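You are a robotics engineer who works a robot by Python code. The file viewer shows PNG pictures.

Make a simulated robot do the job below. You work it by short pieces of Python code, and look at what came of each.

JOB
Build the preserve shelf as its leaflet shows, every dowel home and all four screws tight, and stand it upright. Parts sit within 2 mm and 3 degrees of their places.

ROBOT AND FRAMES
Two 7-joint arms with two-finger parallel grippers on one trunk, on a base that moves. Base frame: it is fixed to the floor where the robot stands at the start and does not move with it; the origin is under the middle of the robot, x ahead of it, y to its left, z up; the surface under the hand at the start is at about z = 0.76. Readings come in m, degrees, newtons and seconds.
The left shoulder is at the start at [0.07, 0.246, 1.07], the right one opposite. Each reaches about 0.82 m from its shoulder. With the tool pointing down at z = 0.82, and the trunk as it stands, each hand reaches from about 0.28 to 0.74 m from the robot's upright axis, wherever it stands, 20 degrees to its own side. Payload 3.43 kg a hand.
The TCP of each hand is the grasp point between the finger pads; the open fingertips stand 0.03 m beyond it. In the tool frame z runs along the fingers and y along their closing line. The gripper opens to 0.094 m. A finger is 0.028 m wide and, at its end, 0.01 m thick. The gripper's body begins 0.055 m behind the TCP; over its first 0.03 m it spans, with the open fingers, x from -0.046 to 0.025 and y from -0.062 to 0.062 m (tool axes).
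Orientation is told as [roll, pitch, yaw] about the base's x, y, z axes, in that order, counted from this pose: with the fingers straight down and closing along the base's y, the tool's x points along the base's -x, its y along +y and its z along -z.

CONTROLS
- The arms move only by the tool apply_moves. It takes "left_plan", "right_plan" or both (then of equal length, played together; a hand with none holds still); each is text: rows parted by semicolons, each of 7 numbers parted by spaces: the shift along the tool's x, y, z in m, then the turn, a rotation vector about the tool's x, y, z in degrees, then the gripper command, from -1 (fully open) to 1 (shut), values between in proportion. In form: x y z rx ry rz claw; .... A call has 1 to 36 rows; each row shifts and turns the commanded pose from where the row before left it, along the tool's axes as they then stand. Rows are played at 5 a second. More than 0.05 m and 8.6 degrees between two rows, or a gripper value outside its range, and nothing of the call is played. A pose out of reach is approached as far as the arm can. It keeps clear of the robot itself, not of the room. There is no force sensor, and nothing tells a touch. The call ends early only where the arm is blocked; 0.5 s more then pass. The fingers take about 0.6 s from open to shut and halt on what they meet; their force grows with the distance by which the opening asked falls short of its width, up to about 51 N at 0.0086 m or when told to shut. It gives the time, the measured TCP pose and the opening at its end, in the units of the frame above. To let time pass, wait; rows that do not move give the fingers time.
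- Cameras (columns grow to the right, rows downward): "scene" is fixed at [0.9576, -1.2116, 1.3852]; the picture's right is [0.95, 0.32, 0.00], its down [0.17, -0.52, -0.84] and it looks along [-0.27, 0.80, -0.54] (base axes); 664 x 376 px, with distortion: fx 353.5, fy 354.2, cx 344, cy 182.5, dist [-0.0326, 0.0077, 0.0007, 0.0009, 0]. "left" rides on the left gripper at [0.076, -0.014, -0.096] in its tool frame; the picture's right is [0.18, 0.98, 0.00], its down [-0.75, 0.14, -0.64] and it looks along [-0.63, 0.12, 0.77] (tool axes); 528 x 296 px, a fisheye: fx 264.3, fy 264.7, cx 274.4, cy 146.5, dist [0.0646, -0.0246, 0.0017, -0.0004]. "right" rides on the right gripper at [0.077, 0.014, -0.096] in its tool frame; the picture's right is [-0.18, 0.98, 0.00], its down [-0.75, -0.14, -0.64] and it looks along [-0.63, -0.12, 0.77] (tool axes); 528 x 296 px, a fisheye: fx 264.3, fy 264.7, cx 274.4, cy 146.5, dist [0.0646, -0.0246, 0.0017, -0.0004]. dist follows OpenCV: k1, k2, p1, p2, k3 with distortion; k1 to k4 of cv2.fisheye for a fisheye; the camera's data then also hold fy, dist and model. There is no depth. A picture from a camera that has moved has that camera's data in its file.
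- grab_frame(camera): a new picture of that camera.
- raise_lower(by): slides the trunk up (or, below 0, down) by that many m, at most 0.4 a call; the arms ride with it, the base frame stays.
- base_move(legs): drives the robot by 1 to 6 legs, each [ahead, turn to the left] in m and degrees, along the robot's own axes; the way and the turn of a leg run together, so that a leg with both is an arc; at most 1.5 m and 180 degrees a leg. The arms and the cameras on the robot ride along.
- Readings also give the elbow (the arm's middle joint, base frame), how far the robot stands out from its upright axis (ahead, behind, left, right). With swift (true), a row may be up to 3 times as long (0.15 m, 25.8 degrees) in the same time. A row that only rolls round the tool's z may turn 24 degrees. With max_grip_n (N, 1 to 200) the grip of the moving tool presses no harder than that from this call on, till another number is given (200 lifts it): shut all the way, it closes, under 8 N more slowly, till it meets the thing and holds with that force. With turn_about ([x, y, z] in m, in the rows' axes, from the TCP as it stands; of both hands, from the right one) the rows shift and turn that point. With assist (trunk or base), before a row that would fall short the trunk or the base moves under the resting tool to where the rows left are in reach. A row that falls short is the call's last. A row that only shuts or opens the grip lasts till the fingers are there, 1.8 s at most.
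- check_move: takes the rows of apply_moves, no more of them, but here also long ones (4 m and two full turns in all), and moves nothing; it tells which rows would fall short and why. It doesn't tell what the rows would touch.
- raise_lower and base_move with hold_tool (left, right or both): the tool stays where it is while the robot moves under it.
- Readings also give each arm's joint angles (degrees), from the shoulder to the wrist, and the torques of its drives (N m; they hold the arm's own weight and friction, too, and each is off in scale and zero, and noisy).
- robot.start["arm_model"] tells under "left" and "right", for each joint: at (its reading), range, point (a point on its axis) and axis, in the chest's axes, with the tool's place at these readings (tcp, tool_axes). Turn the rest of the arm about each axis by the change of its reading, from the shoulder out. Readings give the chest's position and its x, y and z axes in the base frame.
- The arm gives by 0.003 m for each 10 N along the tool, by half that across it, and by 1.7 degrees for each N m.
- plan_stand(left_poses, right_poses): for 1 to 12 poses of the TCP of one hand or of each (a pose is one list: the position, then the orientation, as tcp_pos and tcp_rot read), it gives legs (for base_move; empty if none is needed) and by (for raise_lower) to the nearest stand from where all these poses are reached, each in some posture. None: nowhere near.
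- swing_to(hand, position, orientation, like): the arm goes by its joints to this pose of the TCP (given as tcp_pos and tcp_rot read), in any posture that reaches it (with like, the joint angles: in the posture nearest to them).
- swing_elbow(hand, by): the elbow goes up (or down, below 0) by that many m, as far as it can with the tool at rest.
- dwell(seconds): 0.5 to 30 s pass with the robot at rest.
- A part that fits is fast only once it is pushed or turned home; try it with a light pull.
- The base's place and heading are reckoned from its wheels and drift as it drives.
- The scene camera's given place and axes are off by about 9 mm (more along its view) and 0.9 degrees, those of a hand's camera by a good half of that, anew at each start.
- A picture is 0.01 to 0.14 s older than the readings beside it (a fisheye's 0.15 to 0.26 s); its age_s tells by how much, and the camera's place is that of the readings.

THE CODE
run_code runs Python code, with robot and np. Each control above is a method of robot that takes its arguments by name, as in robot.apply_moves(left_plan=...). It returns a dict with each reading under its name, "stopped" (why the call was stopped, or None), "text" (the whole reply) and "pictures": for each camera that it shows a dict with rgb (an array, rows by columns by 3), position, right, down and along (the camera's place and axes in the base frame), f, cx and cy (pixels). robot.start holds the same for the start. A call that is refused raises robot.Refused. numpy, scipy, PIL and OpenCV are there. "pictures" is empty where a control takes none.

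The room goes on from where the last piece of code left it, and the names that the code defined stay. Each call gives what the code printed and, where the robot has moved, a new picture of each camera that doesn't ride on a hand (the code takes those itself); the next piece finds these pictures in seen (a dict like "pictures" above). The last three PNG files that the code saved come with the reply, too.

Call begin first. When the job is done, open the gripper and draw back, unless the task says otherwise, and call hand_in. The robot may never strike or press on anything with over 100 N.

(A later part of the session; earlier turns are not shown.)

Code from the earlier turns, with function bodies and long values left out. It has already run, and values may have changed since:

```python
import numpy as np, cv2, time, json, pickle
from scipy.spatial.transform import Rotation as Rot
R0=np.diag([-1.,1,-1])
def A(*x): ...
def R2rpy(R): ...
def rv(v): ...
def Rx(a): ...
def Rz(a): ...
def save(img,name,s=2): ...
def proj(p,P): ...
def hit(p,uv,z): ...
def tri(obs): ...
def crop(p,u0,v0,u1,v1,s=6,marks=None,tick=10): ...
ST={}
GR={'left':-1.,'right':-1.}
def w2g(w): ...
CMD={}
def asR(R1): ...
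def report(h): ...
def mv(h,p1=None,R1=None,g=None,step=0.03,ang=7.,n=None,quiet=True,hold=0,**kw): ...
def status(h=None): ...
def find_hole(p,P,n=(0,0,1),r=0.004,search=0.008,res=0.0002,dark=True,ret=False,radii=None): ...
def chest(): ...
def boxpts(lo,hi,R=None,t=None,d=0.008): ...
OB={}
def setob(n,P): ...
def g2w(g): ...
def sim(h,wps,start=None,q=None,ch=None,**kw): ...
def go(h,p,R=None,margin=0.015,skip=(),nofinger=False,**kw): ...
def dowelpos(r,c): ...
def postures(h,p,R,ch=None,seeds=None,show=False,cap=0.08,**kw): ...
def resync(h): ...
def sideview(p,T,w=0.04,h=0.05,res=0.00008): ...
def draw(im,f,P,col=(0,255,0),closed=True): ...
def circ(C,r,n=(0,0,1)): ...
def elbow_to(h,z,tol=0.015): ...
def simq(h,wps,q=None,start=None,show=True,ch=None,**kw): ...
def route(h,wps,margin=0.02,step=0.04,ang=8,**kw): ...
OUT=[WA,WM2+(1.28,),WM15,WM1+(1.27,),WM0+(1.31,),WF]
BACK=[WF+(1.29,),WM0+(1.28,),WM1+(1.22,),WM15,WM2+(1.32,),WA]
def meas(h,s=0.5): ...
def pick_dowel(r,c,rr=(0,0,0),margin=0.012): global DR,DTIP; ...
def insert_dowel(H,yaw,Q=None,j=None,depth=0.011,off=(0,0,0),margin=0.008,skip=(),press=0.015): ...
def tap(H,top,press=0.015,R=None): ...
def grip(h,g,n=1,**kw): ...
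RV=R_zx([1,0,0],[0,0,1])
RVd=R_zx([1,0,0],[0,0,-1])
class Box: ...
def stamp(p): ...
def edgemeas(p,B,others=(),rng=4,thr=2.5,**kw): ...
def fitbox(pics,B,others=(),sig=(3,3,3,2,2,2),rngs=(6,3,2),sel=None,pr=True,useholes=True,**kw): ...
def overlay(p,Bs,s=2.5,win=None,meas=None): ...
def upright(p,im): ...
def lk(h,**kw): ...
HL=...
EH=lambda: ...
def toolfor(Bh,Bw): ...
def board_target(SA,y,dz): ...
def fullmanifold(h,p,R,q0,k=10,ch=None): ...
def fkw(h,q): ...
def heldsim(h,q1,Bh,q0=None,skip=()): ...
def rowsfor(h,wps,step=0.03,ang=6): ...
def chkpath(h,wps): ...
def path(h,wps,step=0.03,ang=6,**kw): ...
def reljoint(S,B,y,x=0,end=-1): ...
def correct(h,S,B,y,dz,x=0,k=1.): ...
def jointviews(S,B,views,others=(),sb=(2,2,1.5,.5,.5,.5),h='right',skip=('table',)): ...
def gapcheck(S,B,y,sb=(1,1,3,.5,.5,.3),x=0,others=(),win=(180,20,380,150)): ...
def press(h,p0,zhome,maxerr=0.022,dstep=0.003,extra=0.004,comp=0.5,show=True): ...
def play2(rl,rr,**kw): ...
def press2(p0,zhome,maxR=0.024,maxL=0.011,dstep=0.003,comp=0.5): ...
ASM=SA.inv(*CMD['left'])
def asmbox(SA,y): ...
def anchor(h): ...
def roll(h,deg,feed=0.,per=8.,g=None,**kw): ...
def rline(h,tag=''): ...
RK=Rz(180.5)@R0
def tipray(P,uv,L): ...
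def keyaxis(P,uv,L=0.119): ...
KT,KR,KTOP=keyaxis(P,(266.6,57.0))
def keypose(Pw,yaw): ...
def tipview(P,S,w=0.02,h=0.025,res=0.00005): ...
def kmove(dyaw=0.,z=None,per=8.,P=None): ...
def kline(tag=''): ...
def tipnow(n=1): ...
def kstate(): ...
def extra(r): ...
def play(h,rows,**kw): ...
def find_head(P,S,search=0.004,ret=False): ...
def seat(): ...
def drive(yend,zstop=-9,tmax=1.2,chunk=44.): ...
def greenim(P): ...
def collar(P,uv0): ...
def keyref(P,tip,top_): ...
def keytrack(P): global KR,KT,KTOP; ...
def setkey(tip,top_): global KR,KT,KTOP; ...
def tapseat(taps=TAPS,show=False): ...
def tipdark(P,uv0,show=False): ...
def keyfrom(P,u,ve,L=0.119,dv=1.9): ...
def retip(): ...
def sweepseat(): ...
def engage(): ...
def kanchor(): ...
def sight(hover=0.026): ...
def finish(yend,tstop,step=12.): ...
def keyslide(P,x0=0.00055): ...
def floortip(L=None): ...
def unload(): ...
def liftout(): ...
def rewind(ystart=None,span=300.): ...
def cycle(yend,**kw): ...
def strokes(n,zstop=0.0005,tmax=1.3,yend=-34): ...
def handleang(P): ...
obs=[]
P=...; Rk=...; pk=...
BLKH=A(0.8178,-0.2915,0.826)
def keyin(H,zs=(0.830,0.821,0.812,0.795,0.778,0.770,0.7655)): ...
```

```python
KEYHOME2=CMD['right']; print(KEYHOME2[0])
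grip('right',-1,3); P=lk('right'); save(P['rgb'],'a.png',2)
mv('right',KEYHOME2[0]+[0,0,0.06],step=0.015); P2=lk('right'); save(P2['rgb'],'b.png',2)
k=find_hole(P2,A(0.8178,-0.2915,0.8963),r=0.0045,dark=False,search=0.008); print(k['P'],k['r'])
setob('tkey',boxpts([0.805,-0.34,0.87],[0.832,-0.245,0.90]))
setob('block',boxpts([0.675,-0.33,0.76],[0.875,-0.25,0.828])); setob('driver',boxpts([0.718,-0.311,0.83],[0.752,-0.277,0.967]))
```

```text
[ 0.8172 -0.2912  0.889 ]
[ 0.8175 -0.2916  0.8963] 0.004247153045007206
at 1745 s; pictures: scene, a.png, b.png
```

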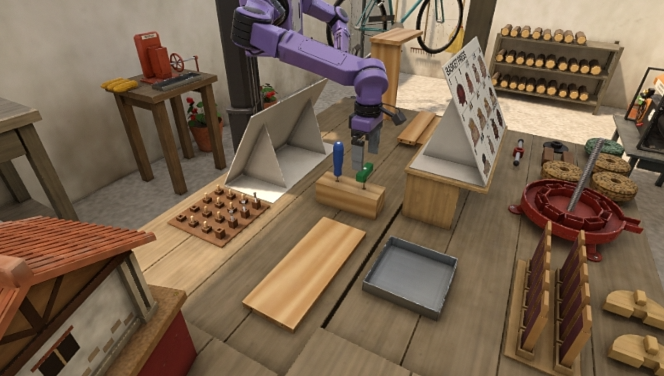

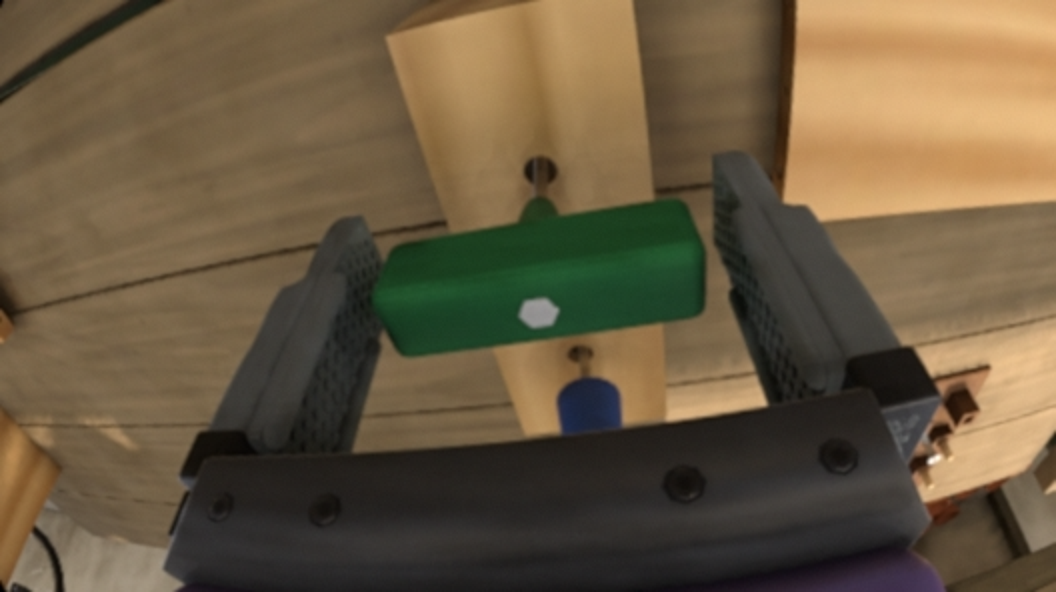

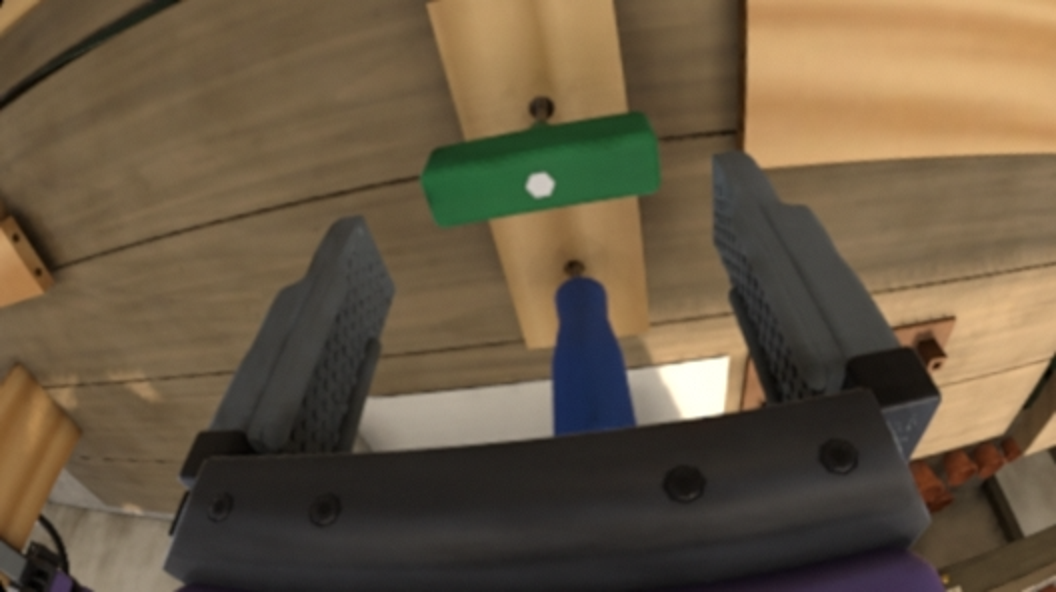

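```python
route('right',[((0.80,-0.294,1.10),RK),((0.79,-0.26,1.10),(0,0,90)),((0.73,-0.3,1.085),(0,0,10),1.27)]); status()
print(CMD['left'][0], R2rpy(CMD['left'][1]))
print(RV,RVd)
Rt_=Rz(-2.41)@RV; Rf=Rz(-2.41)@RVd; Rm=Rz(-2.41)@Rx(-90)@RVd
print(Rot.from_matrix(Rm.T@Rt_).as_rotvec(degrees=True),Rot.from_matrix(Rf.T@Rm).as_rotvec(degrees=True))
FB=[((0.588,0.376,0.99),Rt_),((0.588,0.40,1.0),Rm),((0.588,0.416,0.97),Rf),((0.588,0.416,0.905),Rf)]
print(simq('left',FB,skip=('asm',)))
def sweep(h,wps,Bs,start=None,skip=()):
    "least clearance of held boxes (tool frame) along waypoints"
    p0,Ra=CMD[h] if start is None else start; PT=np.vstack([b.pts() for b in Bs]); out=[]
    for w in wps:
        p1=A(w[0]); R1=asR(w[1]); wv=Rot.from_matrix(Ra.T@R1).as_rotvec(degrees=True); n=max(1,int(np.ceil(max(np.linalg.norm(p1-p0)/0.02,np.linalg.norm(wv)/5)))); best={}
        for i in range(1,n+1):
            Q=PT@(Ra@rv(wv*i/n)).T+p0+(p1-p0)*i/n
            for k,T in OB.items():
                if k not in skip: best[k]=min(best.get(k,9),T.query(Q[::3])[0].min())
            best['z']=min(best.get('z',9),Q[:,2].min()-0.76)
            c,Rc=chest(); best['chest']=min(best.get('chest',9),np.linalg.norm(np.maximum(np.abs((Q-c)@Rc-[0,0,-0.03])-[0.125,0.165,0.125],0),axis=1).min())
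        print('  held:',{k:round(float(v),3) for k,v in best.items() if v<0.12}); p0,Ra=p1,R1
BH1=Box([0.328,0.016,0.13],[0.132-0.008-0.164,0,0.023],np.eye(3))
print(BH1.tf(*CMD['left']),ASM.tf(*CMD['left']), ASM.tf(A(0.588,0.416,0.900),Rf))
sweep('left',FB,[ASM,BH1],skip=('asm','table'))
print(chkpath('left',FB))
```

```text
left [0.5873 0.3746 0.9636] [172.8  89.5  -9.5] w 0.0202 q [62.2, 44.4, 66.6, 118.4, -76.0, 75.8, 96.4] el [0.2449 0.6375 1.1203]
right [ 0.7305 -0.2991  1.085 ] [ 0.3 -0.1 10. ] w 0.094 q [72.2, 110.6, 108.5, 97.6, -47.5, -110.7, 38.2] el [ 0.397  -0.3427  1.2668]
chest [0.1796 0.1383 1.2343] base [0.1978, 0.1089, 15.8]
[0.5883 0.3764 0.962 ] [-177.5893   90.        0.    ]
[[ 0.  0.  1.]
 [ 0. -1.  0.]
 [ 1.  0.  0.]] [[ 0. -0.  1.]
 [ 0.  1.  0.]
 [-1.  0.  0.]]
[  0.   0. -90.] [ -0.   0. -90.]
[0.588 0.376 0.99 ] (0.166, 'fore/table', 0, 0.5) 0.0 [ 65.  46.  68. 123. -71.  75.  94.]  el [0.24 0.65 1.13]
[0.588 0.4   1.   ] (0.163, 'body/table', 0, 0.58) 0.0 [ 77.  48.  58. 124. -70.  76.   9.]  el [0.25 0.66 1.17]
[0.588 0.416 0.97 ] (0.108, 'cam/table', 0, 1.0) 0.0 [ 82.  43.  47. 119. -74.  81. -73.]  el [0.27 0.65 1.18]
[0.588 0.416 0.905] (0.043, 'cam/table', 0, 1.0) 0.0 [ 74.  37.  46. 108. -80.  85. -69.]  el [0.29 0.63 1.15]
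((0.043, 'cam/table', 0, 1.0), 0, np.float64(19.91316990417414))
Box c=[611.3 375.4 922. ] mm R=[177.59 -90.     0.  ] Box c=[ 616.4  497.3 1094. ] mm R=[180.     0.    -2.41] Box c=[605.8 293.1 768. ] mm R=[ 0.    0.   -2.41]
  held: {'z': 0.012}
  held: {'z': 0.027}
  held: {'leaflet': 0.084, 'z': 0.07}
  held: {'z': 0.005}
every row is in reach
at 1753 s; pictures: scene
```

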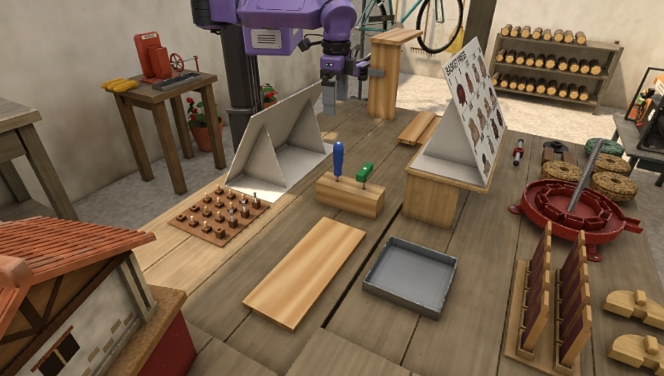

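```python
OB.pop('asm',None)
anchor('left')
path('left',[((0.588,0.376,0.995),Rt_)],step=0.01); report('left')
path('left',[((0.588,0.40,1.005),Rm),((0.588,0.416,0.97),Rf)],step=0.02,ang=4); report('left'); status('left')
P=lk('left',free=False); t,R=P['tool']
save(upright(P,overlay(P,[ASM.tf(t,R),BH1.tf(t,R)],2)),'a.png',1)
```

```text
code95:3: UserWarning: Gimbal lock detected. Setting third angle to zero since it is not possible to uniquely determine all angles.
  swing(h,*CMD[h],q=A(ST[h+'_joint angles']),margin=-1)
left at [0.5884 0.3763 0.9945] [ 99.8  89.7 -82.5] err mm [ 0.4  0.3 -0.5] deg [-0.3 -0.   0.1] w 0.0202
left at [0.5892 0.4176 0.9707] [-63.5 -89.5  61.2] err mm [1.2 1.6 0.7] deg [-0.4  0.2  0.1] w 0.0202
left [0.5892 0.4176 0.9707] [-63.5 -89.5  61.2] w 0.0202 q [85.4, 41.2, 43.8, 119.4, -73.4, 84.0, -72.1] el [0.2817 0.6458 1.1918]
chest [0.1817 0.1375 1.2348] base [0.1978, 0.1089, 15.8]
at 1766 s; pictures: scene, a.png
```

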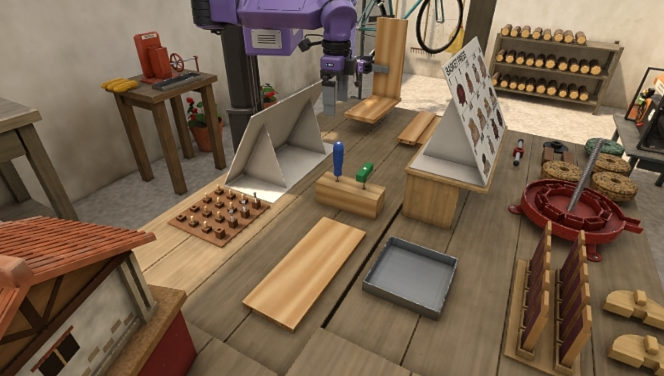

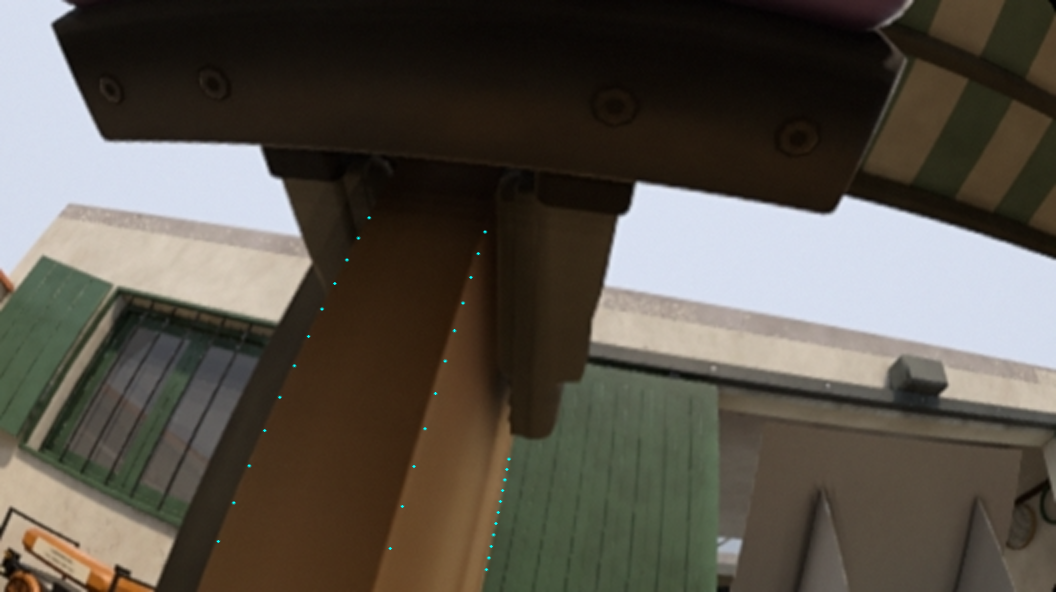

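```python
wp=[((0.588,0.49,0.96),RVd),((0.588,0.49,0.908),RVd)]
print(simq('left',wp)); sweep('left',wp,[ASM,BH1],skip=('table',)); print(chkpath('left',wp))
path('left',wp,step=0.015,ang=3); anchor('left')
for z in(0.904,0.901,0.899,0.897):
    mv('left',(0.588,0.49,z),step=0.003); t,R=meas('left'); print(z,np.round((t-CMD['left'][0])*1e3,1),np.round(Rot.from_matrix(R@RVd.T).as_rotvec(degrees=True),2),ST['left_joint torques'])
```

```text
[0.588 0.49  0.96 ] (0.098, 'cam/table', 0, 1.0) 0.0 [ 89.  48.  39. 115. -78.  78. -62.]  el [0.25 0.66 1.21]
[0.588 0.49  0.908] (0.046, 'cam/table', 0, 1.0) 0.0 [ 81.  43.  39. 106. -82.  83. -59.]  el [0.27 0.65 1.18]
((0.046, 'cam/table', 0, 1.0), 0, np.float64(28.907389777556645))
  held: {'z': 0.06}
  held: {'z': 0.008}
every row is in reach
0.904 [-0.1  0.1 -0.5] [-0.2   0.04 -0.01] [15.78, 0.8, 10.03, 3.18, -1.15, 1.42, 0.38]
0.901 [ 0.1  0.9 -0.8] [-0.18  0.04  0.04] [16.03, 1.07, 9.78, 2.82, -1.16, 1.36, 0.36]
0.899 [-0.1  0.3  1.6] [-0.32  0.16  0.  ] [13.08, 0.61, 8.29, 2.86, -0.87, 0.93, 0.31]
0.897 [0.1 0.3 3.5] [-0.34  0.25  0.01] [10.57, -0.01, 6.41, 3.03, -0.58, 0.39, 0.32]
at 1774 s; pictures: scene
```

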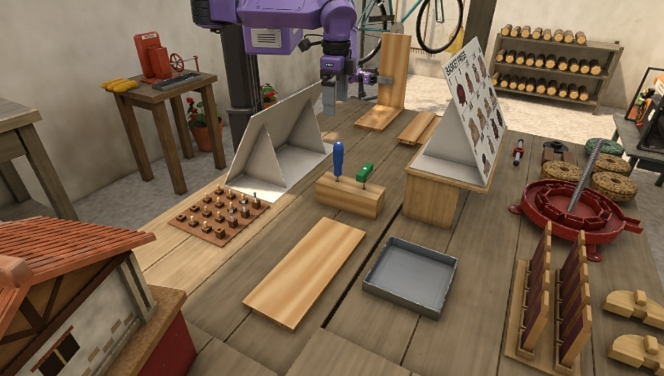

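```python
mv('left',(0.588,0.49,0.8985),step=0.003)
SA=ASM.tf(A(0.588,0.49,0.900),RVd); BB=BH1.tf(A(0.588,0.49,0.900),RVd); print(SA,BB,len(SA.holes))
setob('asm',np.vstack([SA.pts(),BB.pts()]))
route('right',[((0.6,-0.52,1.07),(0,0,0),1.31),((0.48,-0.56,0.93),(0,0,0))]); anchor('right'); status('right')
import dis
print([ (r,c,np.round(dowelpos(r,c),4)) for r in(1,2,3) for c in (1,2,3,4)])
P=lk('right'); im=cv2.resize(P['rgb'],None,fx=2,fy=2)
for r in(1,2,3):
    for c in(1,2,3,4): cv2.drawMarker(im,tuple(int(v) for v in (proj(P,dowelpos(r,c))+.5)*2),(0,255,0),cv2.MARKER_CROSS,7,1)
save(im,'a.png',1)
```

```text
Box c=[611. 368. 768.] mm R=[0. 0. 0.] Box c=[611. 490. 940.] mm R=[-0. 90.  0.] 6
right [ 0.4799 -0.5592  0.9309] [-0.1  0.2  0. ] w 0.094 q [76.7, 134.4, 68.3, 74.9, -50.4, -74.5, -20.8] el [ 0.2728 -0.3379  1.2639]
chest [0.1808 0.1386 1.2316] base [0.1978, 0.1089, 15.8]
[(1, 1, array([ 0.4062, -0.437 ,  0.796 ])), (1, 2, array([ 0.4056, -0.485 ,  0.796 ])), (1, 3, array([ 0.4051, -0.533 ,  0.796 ])), (1, 4, array([ 0.4045, -0.581 ,  0.796 ])), (2, 1, array([ 0.4542, -0.4376,  0.796 ])), (2, 2, array([ 0.4536, -0.4856,  0.796 ])), (2, 3, array([ 0.4531, -0.5336,  0.796 ])), (2, 4, array([ 0.4525, -0.5816,  0.796 ])), (3, 1, array([ 0.5022, -0.4381,  0.796 ])), (3, 2, array([ 0.5016, -0.4861,  0.796 ])), (3, 3, array([ 0.501 , -0.5341,  0.796 ])), (3, 4, array([ 0.5005, -0.5821,  0.796 ]))]
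at 1781 s; pictures: scene, a.png
```

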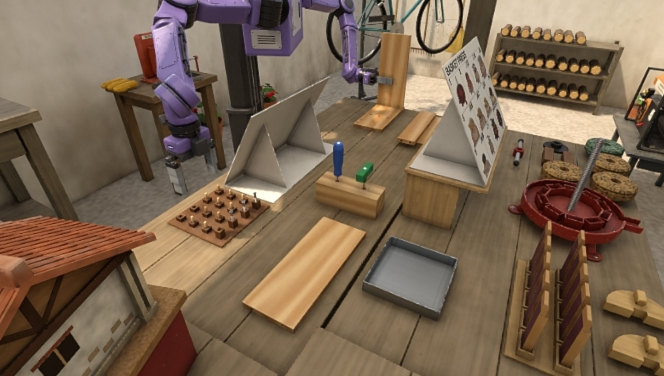

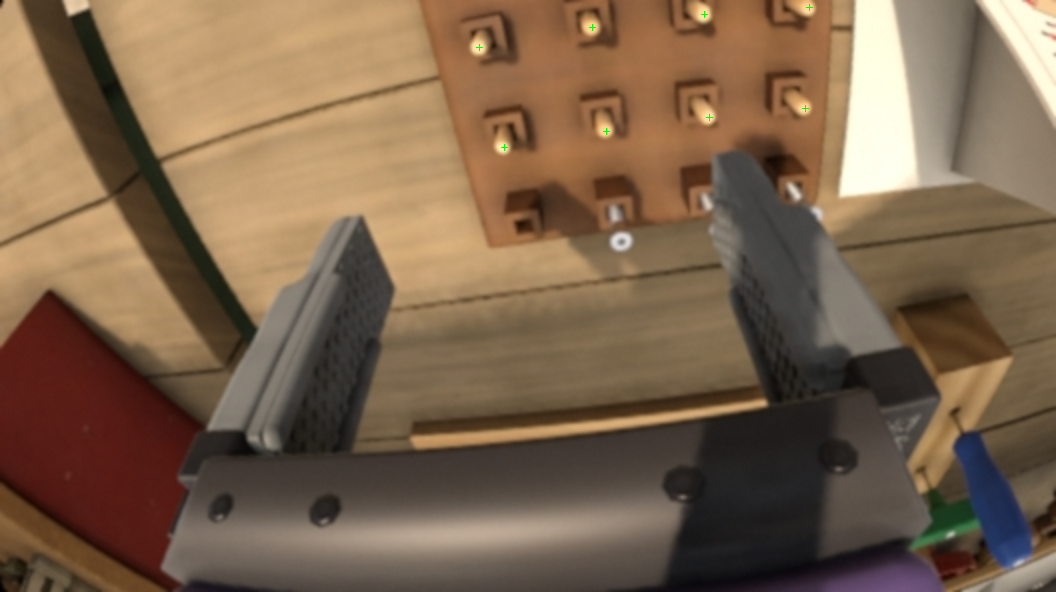

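```python
GRs=GR['right']; GR['right']=w2g(0.026)
for r in(1,2,3):
  for tl in(0,8,14,20):
    R=Rx(tl)@Rz(90)@R0; D=dowelpos(r,1); tip=lambda dz: D+[0,0,dz-0.011]-R@A(0,0,0.030)
    print(r,tl,np.round(R[:,2],2),simq('right',[((0.47,-0.54,0.92),R),(tip(0.07),R),(tip(0),R)],show=False))
GR['right']=GRs
print(np.round(SA.w(HL),4))
```

```text
1 0 [ 0.  0. -1.] ((-0.007, 'body/leaflet', 0, 1.0), 0, np.float64(1.2381919322433816))
1 8 [ 0.    0.14 -0.99] ((0.008, 'body/leaflet', 0, 1.0), 0, np.float64(1.592622814460242))
1 14 [ 0.    0.24 -0.97] ((0.019, 'body/leaflet', 0, 1.0), 0, np.float64(1.5480801810019784))
1 20 [ 0.    0.34 -0.94] ((0.03, 'body/leaflet', 0, 1.0), 0, np.float64(1.3020370996876522))
2 0 [ 0.  0. -1.] ((-0.006, 'body/leaflet', 0, 1.0), 0, np.float64(1.6152202339965243))
2 8 [ 0.    0.14 -0.99] ((0.008, 'body/leaflet', 0, 0.67), 0, np.float64(1.2935113928930093))
2 14 [ 0.    0.24 -0.97] ((0.019, 'body/leaflet', 0, 0.67), 0, np.float64(1.2728812845175241))
2 20 [ 0.    0.34 -0.94] ((0.03, 'body/leaflet', 0, 0.67), 0, np.float64(1.0))
3 0 [ 0.  0. -1.] ((-0.006, 'body/leaflet', 0, 1.0), 0, np.float64(2.4655942591625433))
3 8 [ 0.    0.14 -0.99] ((0.009, 'body/leaflet', 0, 1.0), 0, np.float64(3.720931757263685))
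3 14 [ 0.    0.24 -0.97] ((0.02, 'body/leaflet', 0, 1.0), 0, np.float64(5.219581722745858))
3 20 [ 0.    0.34 -0.94] ((0.031, 'body/leaflet', 0, 1.0), 0, np.float64(6.991726815331475))
[[0.651 0.49  0.776]
 [0.611 0.49  0.776]
 [0.571 0.49  0.776]
 [0.651 0.35  0.776]
 [0.611 0.35  0.776]
 [0.571 0.35  0.776]
 [0.554 0.276 0.776]
 [0.554 0.24  0.776]]
at 1781 s; pictures: none, as the robot has not moved
```

```python
GR['right']=w2g(0.026)
for r in(1,3):
    R=Rx(14)@Rz(90)@R0; D=dowelpos(r,1); tip=lambda dz: D+[0,0,dz-0.011]-R@A(0,0,0.030)
    print(r); simq('right',[((0.47,-0.54,0.92),R),(tip(0.07),R),(tip(0),R)])
    S_=postures('right',tip(0),R,seeds=[ST['right_joint angles']])
    for s in sorted(S_,key=lambda s:s[4][2])[::2]: print('   ',np.round(s[1]),'cl %.3f %s'%s[2],'jm %.0f'%s[3],'el',np.round(s[4],2),'body %.3f'%s[5])
GR['right']=GRs
```

```text
1
[ 0.47 -0.54  0.92] (0.095, 'body/leaflet', 0, 0.25) 0.0 [  98.  136.   70.   65.  -48. -102. -106.]  el [ 0.27 -0.33  1.19]
[ 0.406 -0.444  0.884] (0.032, 'finger/leaflet', 0, 1.0) 0.0 [  71.  145.   58.   95.  -42.  -67. -117.]  el [ 0.22 -0.31  1.29]
[ 0.406 -0.444  0.814] (0.019, 'body/leaflet', 0, 1.0) 0.0 [  82.  140.   47.   87.  -46.  -61. -121.]  el [ 0.24 -0.33  1.24]
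    [  91.  146.   50.   87.  -55.  -70. -114.] cl 0.019 body/leaflet jm 1 el [ 0.21 -0.32  1.21] body 0.194
    [  82.  140.   47.   87.  -47.  -61. -120.] cl 0.019 body/leaflet jm 7 el [ 0.24 -0.33  1.24] body 0.215
    [  74.  134.   45.   87.  -37.  -54. -128.] cl 0.019 body/leaflet jm 13 el [ 0.27 -0.34  1.26] body 0.234
    [  66.  129.   43.   87.  -25.  -48. -136.] cl 0.019 body/leaflet jm 18 el [ 0.3  -0.34  1.28] body 0.250
    [  58.  124.   43.   87.  -13.  -44. -145.] cl 0.019 body/leaflet jm 23 el [ 0.33 -0.34  1.29] body 0.263
    [  50.  119.   45.   87.   -1.  -42. -154.] cl 0.019 body/leaflet jm 18 el [ 0.35 -0.34  1.29] body 0.274
    [  37.  114.   49.   87.   18.  -42. -166.] cl 0.019 body/leaflet jm 6 el [ 0.39 -0.34  1.3 ] body 0.285
3
[ 0.47 -0.54  0.92] (0.095, 'body/leaflet', 0, 0.25) 0.0 [  98.  136.   70.   65.  -48. -102. -106.]  el [ 0.27 -0.33  1.19]
[ 0.502 -0.445  0.884] (0.02, 'body/leaflet', 0, 1.0) 0.0 [ 97. 142.  64.  88. -56. -90. -94.]  el [ 0.24 -0.32  1.19]
[ 0.502 -0.445  0.814] (0.02, 'body/leaflet', 0, 1.0) 0.0 [ 107.  139.   53.   80.  -62.  -83. -100.]  el [ 0.26 -0.32  1.16]
    [115. 144.  56.  80. -68. -92. -97.] cl 0.020 body/leaflet jm 3 el [ 0.25 -0.31  1.13] body 0.203
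    [ 105.  138.   52.   80.  -61.  -81. -101.] cl 0.020 body/leaflet jm 9 el [ 0.26 -0.33  1.16] body 0.222
    [  95.  132.   50.   80.  -53.  -71. -106.] cl 0.020 body/leaflet jm 15 el [ 0.28 -0.34  1.2 ] body 0.240
    [  85.  127.   48.   80.  -43.  -63. -112.] cl 0.020 body/leaflet jm 20 el [ 0.3  -0.35  1.23] body 0.256
    [  75.  122.   49.   80.  -33.  -57. -119.] cl 0.020 body/leaflet jm 25 el [ 0.33 -0.35  1.25] body 0.269
    [  64.  117.   50.   80.  -23.  -52. -127.] cl 0.020 body/leaflet jm 30 el [ 0.36 -0.35  1.26] body 0.279
    [  53.  114.   54.   80.  -12.  -49. -134.] cl 0.020 body/leaflet jm 33 el [ 0.38 -0.34  1.27] body 0.286
    [  48.  112.   56.   80.   -7.  -48. -138.] cl 0.020 body/leaflet jm 34 el [ 0.39 -0.34  1.28] body 0.289
    [ -21.  106.   98.   80.   42.  -50. -166.] cl 0.020 body/leaflet jm 6 el [ 0.48 -0.31  1.28] body 0.297
    [ -14.  106.   94.   80.   38.  -49. -164.] cl 0.020 body/leaflet jm 8 el [ 0.48 -0.31  1.28] body 0.298
    [  -8.  106.   89.   80.   34.  -48. -162.] cl 0.020 body/leaflet jm 10 el [ 0.47 -0.32  1.28] body 0.298
    [  -1.  106.   85.   80.   30.  -47. -160.] cl 0.020 body/leaflet jm 12 el [ 0.46 -0.32  1.28] body 0.297
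    [   5.  106.   81.   80.   26.  -47. -158.] cl 0.020 body/leaflet jm 14 el [ 0.45 -0.32  1.28] body 0.297
    [  11.  107.   77.   80.   22.  -47. -156.] cl 0.020 body/leaflet jm 16 el [ 0.45 -0.32  1.28] body 0.297
at 1781 s; pictures: none, as the robot has not moved
```

```python
RT=Rx(14)@Rz(90)@R0
mv('right',g=w2g(0.026))
route('right',[((0.48,-0.56,0.93),(0,0,45),1.31),((0.45,-0.53,0.91),RT,1.31)]); anchor('right'); status('right')
D=dowelpos(1,1); tip=lambda dz: D+[0,0,dz-0.011]-RT@A(0,0,0.030)
print(simq('right',[(tip(0.05),RT),(tip(0),RT)]))
go('right',tip(0.05),RT,margin=0.012); elbow_to('right',1.31); anchor('right'); P=lk('right'); status('right')
im=cv2.resize(P['rgb'],None,fx=2,fy=2)
for r in(1,2,3):
    for c in(1,2,3,4): cv2.drawMarker(im,tuple(int(v) for v in (proj(P,dowelpos(r,c))+.5)*2),(0,255,0),cv2.MARKER_CROSS,7,1)
save(im,'a.png',1)
im,f=sideview(P,D-[0,0,0.008],0.03,0.04); draw(im,f,circ(D,0.003)); draw(im,f,circ(D-[0,0,0.02],0.004)); save(im,'b.png',1)
```

```text
right [ 0.4495 -0.5301  0.9105] [ -0.2 -14.1  90. ] w 0.0255 q [55.0, 124.2, 56.7, 69.4, -7.8, -70.2, -135.6] el [ 0.3354 -0.3401  1.3049]
chest [0.1805 0.1381 1.2364] base [0.1978, 0.1089, 15.8]
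[ 0.406 -0.444  0.864] (0.027, 'body/leaflet', 0, 1.0) 0.0 [  52.  131.   52.   92.  -17.  -49. -140.]  el [ 0.31 -0.33  1.33]
[ 0.406 -0.444  0.814] (0.019, 'body/leaflet', 0, 1.0) 0.0 [  61.  124.   42.   86.  -16.  -45. -143.]  el [ 0.32 -0.34  1.29]
((0.019, 'body/leaflet', 0, 1.0), 0, np.float64(16.248206578087974))
right [ 0.4068 -0.4438  0.8643] [ -0.2 -14.1  90. ] w 0.0255 q [62.2, 136.6, 52.7, 92.7, -30.6, -54.5, -129.2] el [ 0.2708 -0.3289  1.3093]
chest [0.1805 0.1381 1.2355] base [0.1978, 0.1089, 15.8]
at 1792 s; pictures: scene, a.png, b.png
```

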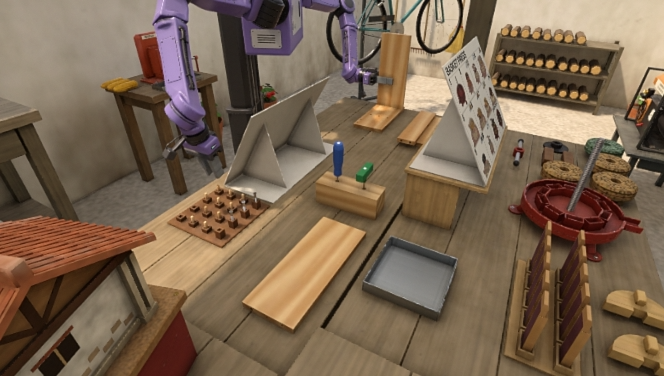

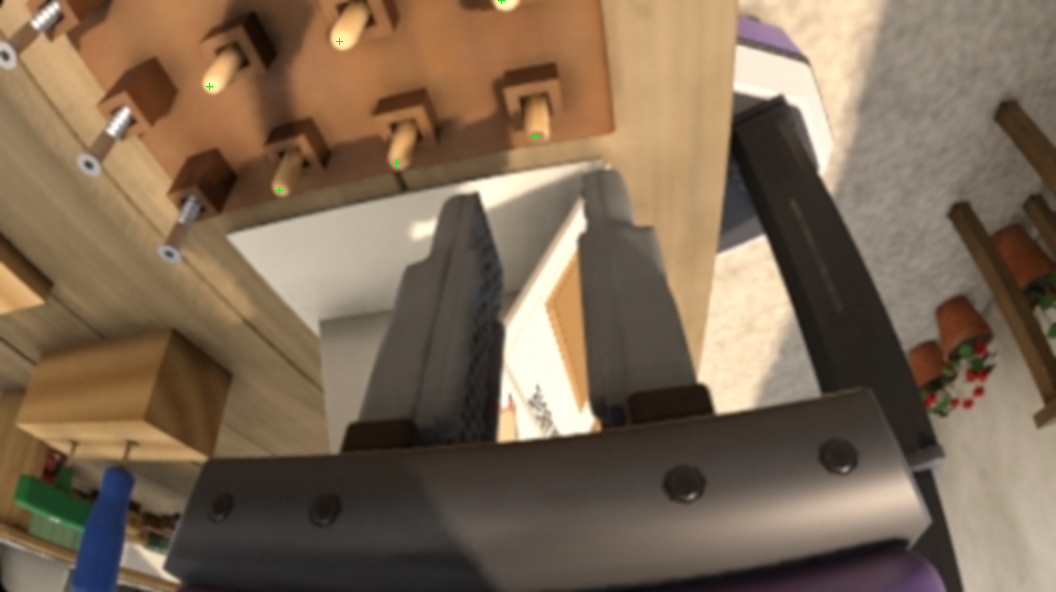

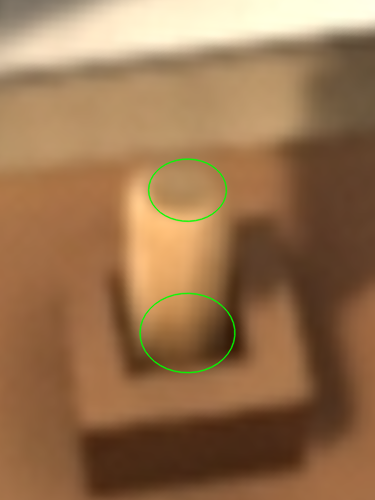

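```python
im=pick_dowel(1,1,RT); save(im,'a.png',1); status('right')
route('right',[((0.45,-0.53,0.92),RT,1.31)])
P=lk('right'); t,R=P['tool']; ax=DR.T@A(0,0,-1.); tipw=t+R@DTIP
im=crop(P,230,50,320,140,8,marks=proj(P,np.array([tipw,t+R@(DTIP-ax*0.03)]))); save(im,'b.png',1)
wp=[((0.48,-0.56,0.93),(0,0,0),1.29)]+BACK[1:5]+[((0.62,0.26,1.0),(0,0,60),1.31)]
RI=Rz(-30)@RT; print(R2rpy(RI))
for H in SA.w(HL)[[3,5]]:
    print(simq('right',wp+[(H+[0,0,0.045]-RI@DTIP,RI),(H+[0,0,-0.011]-RI@DTIP,RI)],skip=('table',)))
```

```text
dowel 1 1 width 0.006
tip in tool [ 4.7 -0.1 48.4]
right [ 0.4062 -0.445   0.8827] [ -0.2 -14.1  90. ] w 0.006 q [59.3, 138.7, 55.6, 94.6, -29.6, -56.2, -128.6] el [ 0.2646 -0.3223  1.3213]
chest [0.1807 0.1379 1.2354] base [0.1978, 0.1089, 15.8]
[  0. -14.  60.]
[ 0.48 -0.56  0.93] (0.093, 'body/leaflet', 0, 0.75) 0.0 [ 32. 122.  68.  75.  -5. -52. -51.] [ 67. 131.  66.  75. -42. -67. -26.] el [ 0.29 -0.34  1.29]
[ 0.6  -0.52  1.07] (0.088, 'body/leaflet', 0, 0.5) 0.0 [ 50. 129.  98.  76. -34. -87.  -6.] [  76.  127.   96.   76.  -47. -104.    6.] el [ 0.31 -0.34  1.28]
[ 0.73  -0.3    1.085] (0.087, 'finger/driver', 0, 0.91) 0.0 [  66.  111.  112.   98.  -47. -108.   36.] [ 103.  109.   87.   98.  -50. -124.   46.] el [ 0.4  -0.34  1.22]
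[ 0.77  -0.1    1.075] (0.087, 'finger/driver', 0, 0.22) 0.0 [ 100.   87.   84.  105.  -50. -115.   56.]  el [ 0.5  -0.3   1.24]
[0.7  0.12 1.06] (0.126, 'body/bench', 0, 0.1) 0.0 [  98.   59.   83.  113.  -52. -108.   67.] [121.  54.  57. 113. -49. -92.  58.] el [ 0.59 -0.19  1.32]
[0.62 0.26 1.  ] (0.139, 'cam/leaflet', 0, 0.29) 0.0 [109.  28.  62. 106. -55. -80.  59.] [109.  28.  62. 106. -55. -80.  59.] el [ 0.63 -0.05  1.31]
[0.647 0.344 0.869] (0.062, 'finger/asm', 0, 1.0) 0.0 [ 90.  15.  60.  88. -84. -57.  58.]  el [0.63 0.01 1.22]
[0.647 0.344 0.813] (0.007, 'finger/asm', 0, 1.0) 0.0 [ 83.  12.  58.  80. -89. -53.  56.]  el [0.62 0.03 1.19]
((0.007, 'finger/asm', 0, 1.0), 0, np.float64(18.031023859512118))
[ 0.48 -0.56  0.93] (0.093, 'body/leaflet', 0, 0.75) 0.0 [ 32. 122.  68.  75.  -5. -52. -51.] [ 67. 131.  66.  75. -42. -67. -26.] el [ 0.29 -0.34  1.29]
[ 0.6  -0.52  1.07] (0.088, 'body/leaflet', 0, 0.5) 0.0 [ 50. 129.  98.  76. -34. -87.  -6.] [  76.  127.   96.   76.  -47. -104.    6.] el [ 0.31 -0.34  1.28]
[ 0.73  -0.3    1.085] (0.087, 'finger/driver', 0, 0.91) 0.0 [  66.  111.  112.   98.  -47. -108.   36.] [ 103.  109.   87.   98.  -50. -124.   46.] el [ 0.4  -0.34  1.22]
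[ 0.77  -0.1    1.075] (0.087, 'finger/driver', 0, 0.22) 0.0 [ 100.   87.   84.  105.  -50. -115.   56.]  el [ 0.5  -0.3   1.24]
[0.7  0.12 1.06] (0.126, 'body/bench', 0, 0.1) 0.0 [  98.   59.   83.  113.  -52. -108.   67.] [121.  54.  57. 113. -49. -92.  58.] el [ 0.59 -0.19  1.32]
[0.62 0.26 1.  ] (0.139, 'cam/leaflet', 0, 0.29) 0.0 [109.  28.  62. 106. -55. -80.  59.] [109.  28.  62. 106. -55. -80.  59.] el [ 0.63 -0.05  1.31]
[0.567 0.344 0.869] (0.035, 'body/other body', 0, 1.0) 0.0 [ 93.  11.  57.  99. -91. -58.  76.]  el [0.62 0.03 1.23]
[0.567 0.344 0.813] (0.006, 'finger/asm', 0, 1.0) 0.0 [ 86.   8.  54.  92. -98. -54.  76.]  el [0.62 0.04 1.2 ]
((0.006, 'finger/asm', 0, 1.0), 0, np.float64(18.031023859512118))
at 1800 s; pictures: scene, a.png, b.png
```

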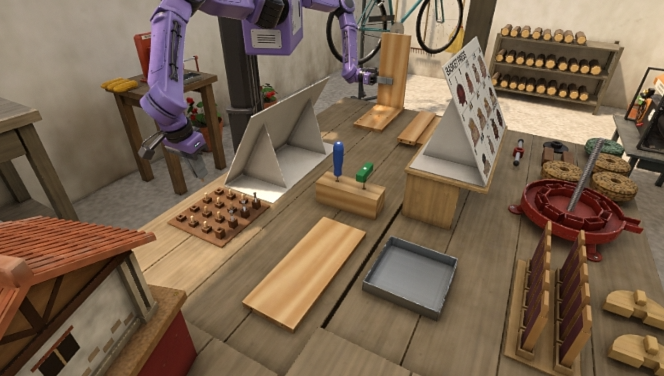

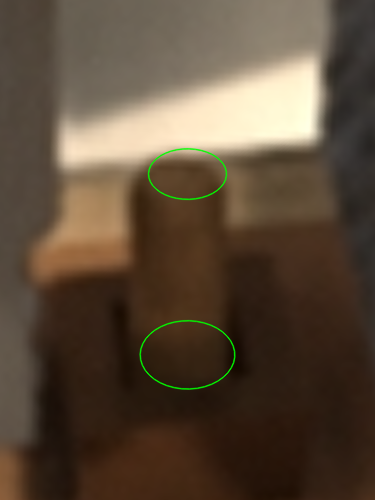

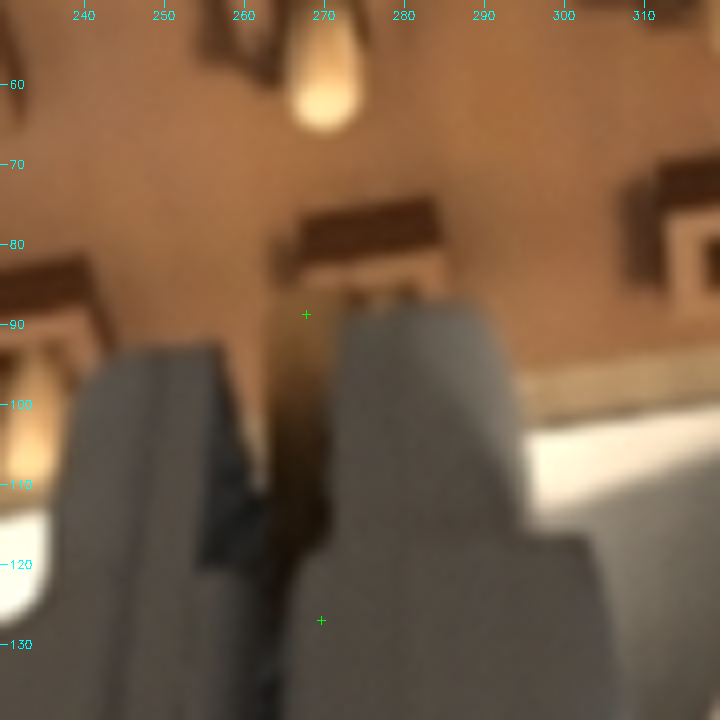

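```python
WB=((0.62,0.26,1.0),(0,0,60),1.31)
route('right',[((0.48,-0.56,0.93),(0,0,0),1.29)]+BACK[1:5]+[WB]); anchor('right')
go('right',(0.60,0.30,0.92),(0,0,60)); P=lk('right')
print([ (np.round(h[0],3),h[2]) for h in SA.holes])
SA2=fitbox([P],SA,[BB],sig=(3,3,0.3,0.1,0.1,2)); print(SA2)
save(overlay(P,[SA2,BB],2),'a.png',1)
for H in SA2.w(HL)[3:]:
    o=find_hole(P,H,search=0.004); print(np.round(H,4),o and (np.round((o['P']-H)*1e3,1),round(o['r']*1e3,1)))
```

```text
[(array([0.   , 0.122, 0.008]), 0.0036), (array([ 0.04 , -0.018,  0.008]), 0.004), (array([ 0.   , -0.018,  0.008]), 0.0036), (array([-0.04 , -0.018,  0.008]), 0.004), (array([-0.057, -0.092,  0.008]), 0.004), (array([-0.057, -0.128,  0.008]), 0.004)]
fit dx [-1.86 -0.81  0.04  0.01  0.   -0.04] sd [0.06 0.11 0.2  0.09 0.1  0.05] n 89 holes 1 med 0.04
Box c=[609.1 367.2 768. ] mm R=[ 0.01  0.   -0.04]
[0.6491 0.3492 0.776 ] (array([1. , 2.3, 0. ]), np.float64(4.7))
[0.6091 0.3492 0.776 ] (array([ 0. , -0.1,  0. ]), np.float64(3.1))
[0.5691 0.3492 0.776 ] (array([ 0.1, -0.1,  0. ]), np.float64(3.4))
[0.5521 0.2752 0.776 ] None
[0.5521 0.2392 0.776 ] None
at 1821 s; pictures: scene, a.png
```

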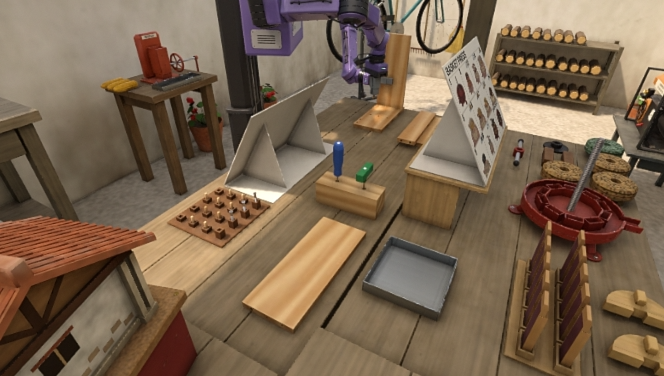

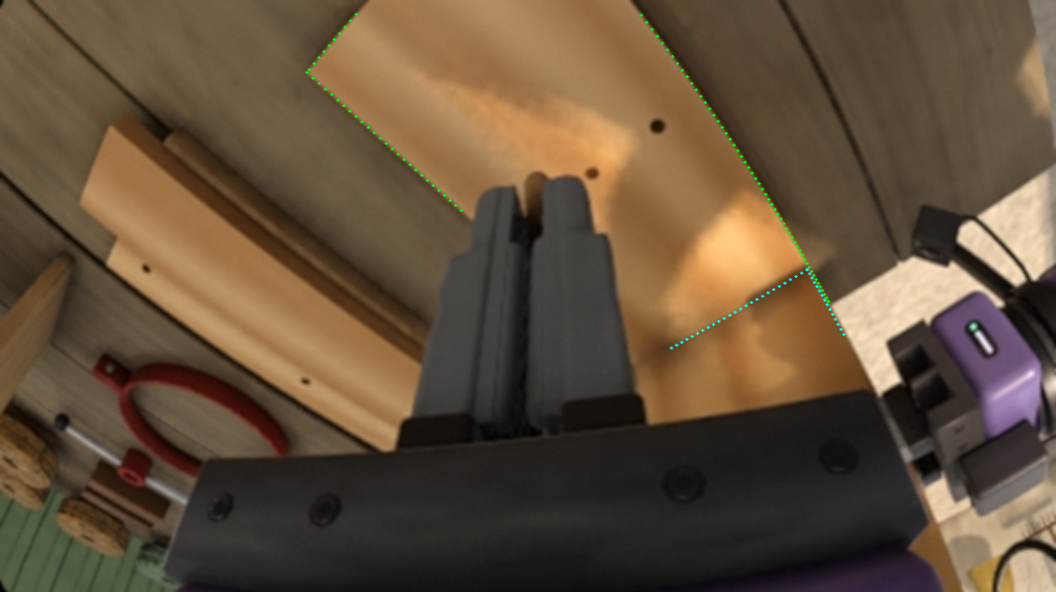

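```python
SA=SA2; BB=Box(BB.h*2,BB.c+[-0.0019,-0.0008,0],BB.R); setob('asm',np.vstack([SA.pts(),BB.pts()]))
H=SA.w(HL)[3]
Hk,im=insert_dowel(H,-30,skip=('table',),press=0.004); save(im,'a.png',2)
P=lk('right'); save(crop(P,200,30,340,150,6),'b.png',1)
```

```text
hole [0.3 0.7 0. ] r 3.6 s 1.11 e 0.05
try 0 depth 4.1 lat [-0.4  0.3]
cmd/actual depth [(11.0, np.float64(6.0)), (13.2, np.float64(7.5)), (14.2, np.float64(7.3)), (15.0, np.float64(7.4))]
at 1834 s; pictures: scene, a.png, b.png
```

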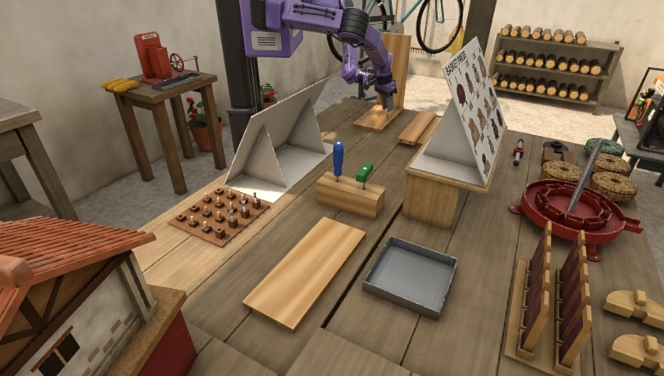

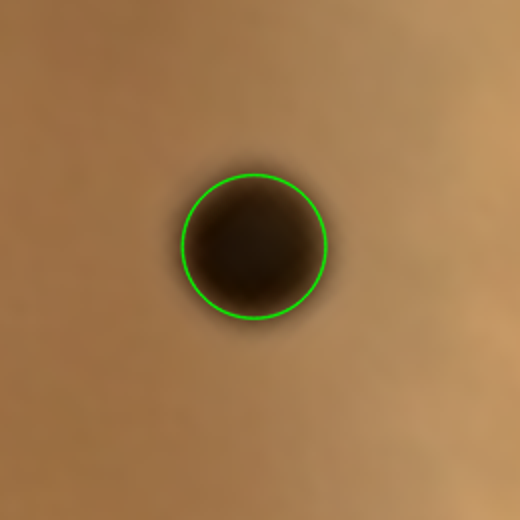

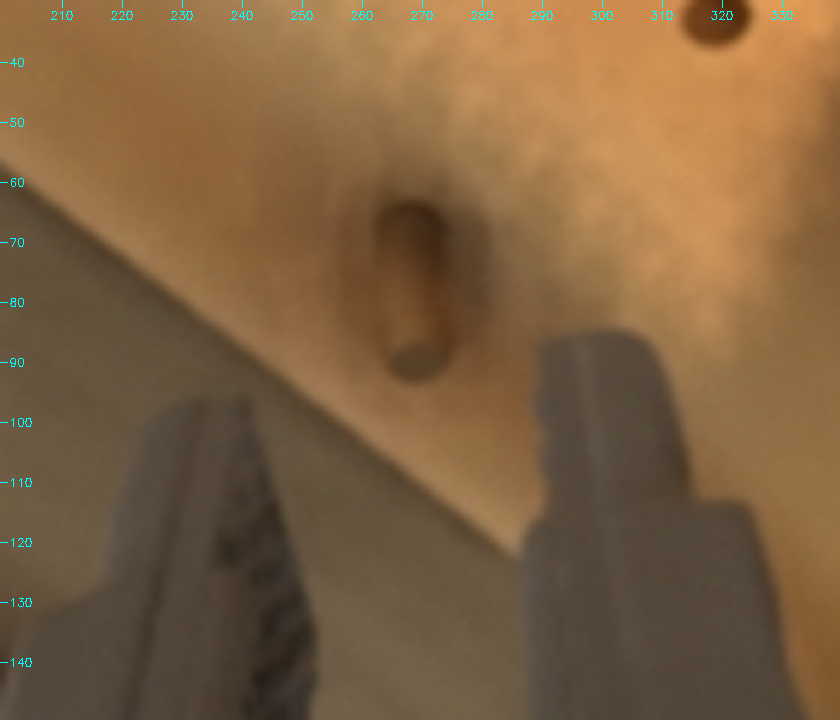

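```python
mv('right',CMD['right'][0]+[0,0,0.01]); tap(Hk,0.022,press=0.018,R=Rz(60)@R0)
def dowelpic(H,top,R=None,h='right'):
    R=CMD[h][1] if R is None else R
    P=lk(h); im,f=sideview(P,H+[0,0,0.01],0.03,0.045); draw(im,f,circ(H,0.0035)); draw(im,f,circ(H+[0,0,top],0.003)); return im
save(dowelpic(Hk,0.019),'a.png',1)
```

```text
stands out (light, hard press) [np.float64(22.6), np.float64(19.1)]
at 1844 s; pictures: scene, a.png
```

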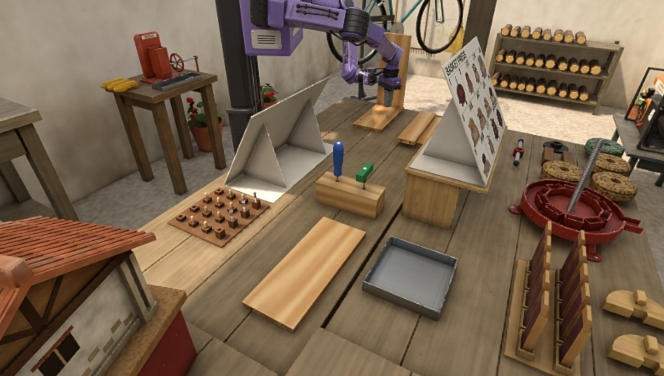

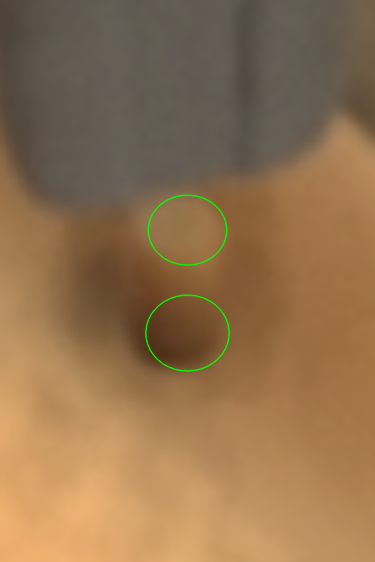

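```python
def to_holder(first=None):
    route('right',([first] if first else [])+OUT[1:]); anchor('right')
def pick_tilted(r,c=1):
    mv('right',g=w2g(0.026))
    route('right',[((0.48,-0.56,0.93),(0,0,45),1.31),((0.45,-0.53,0.91),RT,1.31)])
    D=dowelpos(r,c); tip=lambda dz: D+[0,0,dz-0.011]-RT@A(0,0,0.030)
    go('right',tip(0.05),RT,margin=0.012); elbow_to('right',1.30); anchor('right')
    im=pick_dowel(r,c,RT); route('right',[((0.45,-0.53,0.92),RT,1.31),((0.48,-0.56,0.93),(0,0,0),1.29)]); return im
to_holder(WB)
im=pick_tilted(2); save(im,'a.png',1)
route('right',BACK[1:5]+[WB]); anchor('right')
P=lk('right'); save(crop(P,230,50,320,140,6,marks=proj(P,P['tool'][0]+P['tool'][1]@DTIP)),'b.png',1)
```

```text
dowel 2 1 width 0.0063
tip in tool [ 4.8  0.2 49.3]
at 1896 s; pictures: scene, a.png, b.png
```

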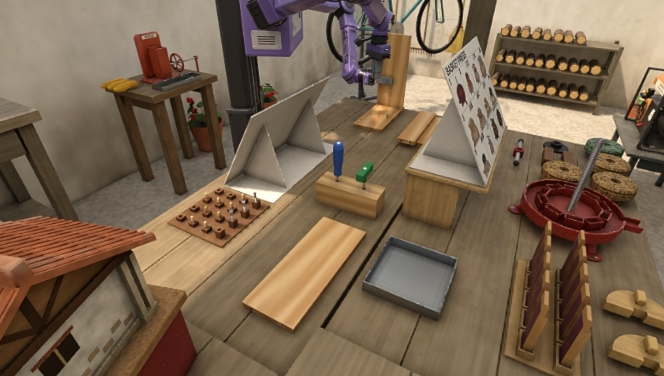

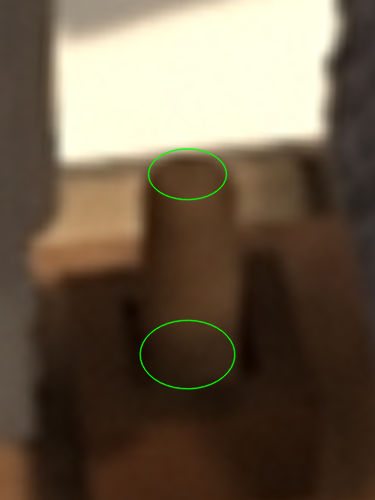

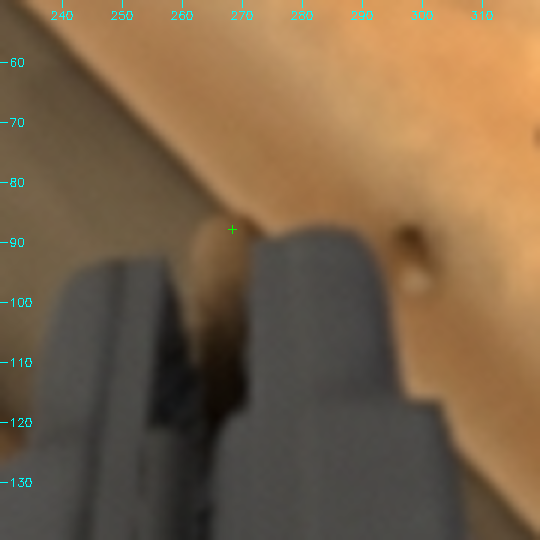

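```python
H=SA.w(HL)[5]
Hk,im=insert_dowel(H,-30,skip=('table',),press=0.005)
mv('right',CMD['right'][0]+[0,0,0.01])
best=None
for y in(60,75,90):
    R=Rz(y)@R0; b=sim('right',[(Hk+[0,0,0.06],R),(Hk+[0,0,0.049],R)],skip=('table','asm')); print(y,b)
    if best is None or b[0][0]>best[0]+0.003: best=(b[0][0],R)
assert best[0]>0.015
go('right',Hk+[0,0,0.066],best[1],skip=('table',))
tap(Hk,0.022,press=0.018)
save(dowelpic(Hk,0.019),'a.png',1)
```

```text
hole [-0.1  1.3  0. ] r 3.5 s 1.08 e 0.03
try 0 depth 4.8 lat [ 0.6 -0.6]
cmd/actual depth [(11.0, np.float64(7.6)), (13.8, np.float64(9.4)), (15.0, np.float64(10.2)), (16.0, np.float64(10.5))]
60 ((0.018, 'body/other body', 1, 1.0), 0.0, array([ 90.,   0.,  52.,  81., -66., -62.,  60.]))
75 ((0.02, 'body/other body', 1, 1.0), 0.0, array([ 89.,   1.,  53.,  81., -67., -63.,  45.]))
90 ((0.028, 'body/other body', 1, 1.0), 0.0, array([ 89.,   2.,  55.,  81., -68., -64.,  30.]))
stands out (light, hard press) [np.float64(21.4), np.float64(17.9)]
at 1921 s; pictures: scene, a.png
```

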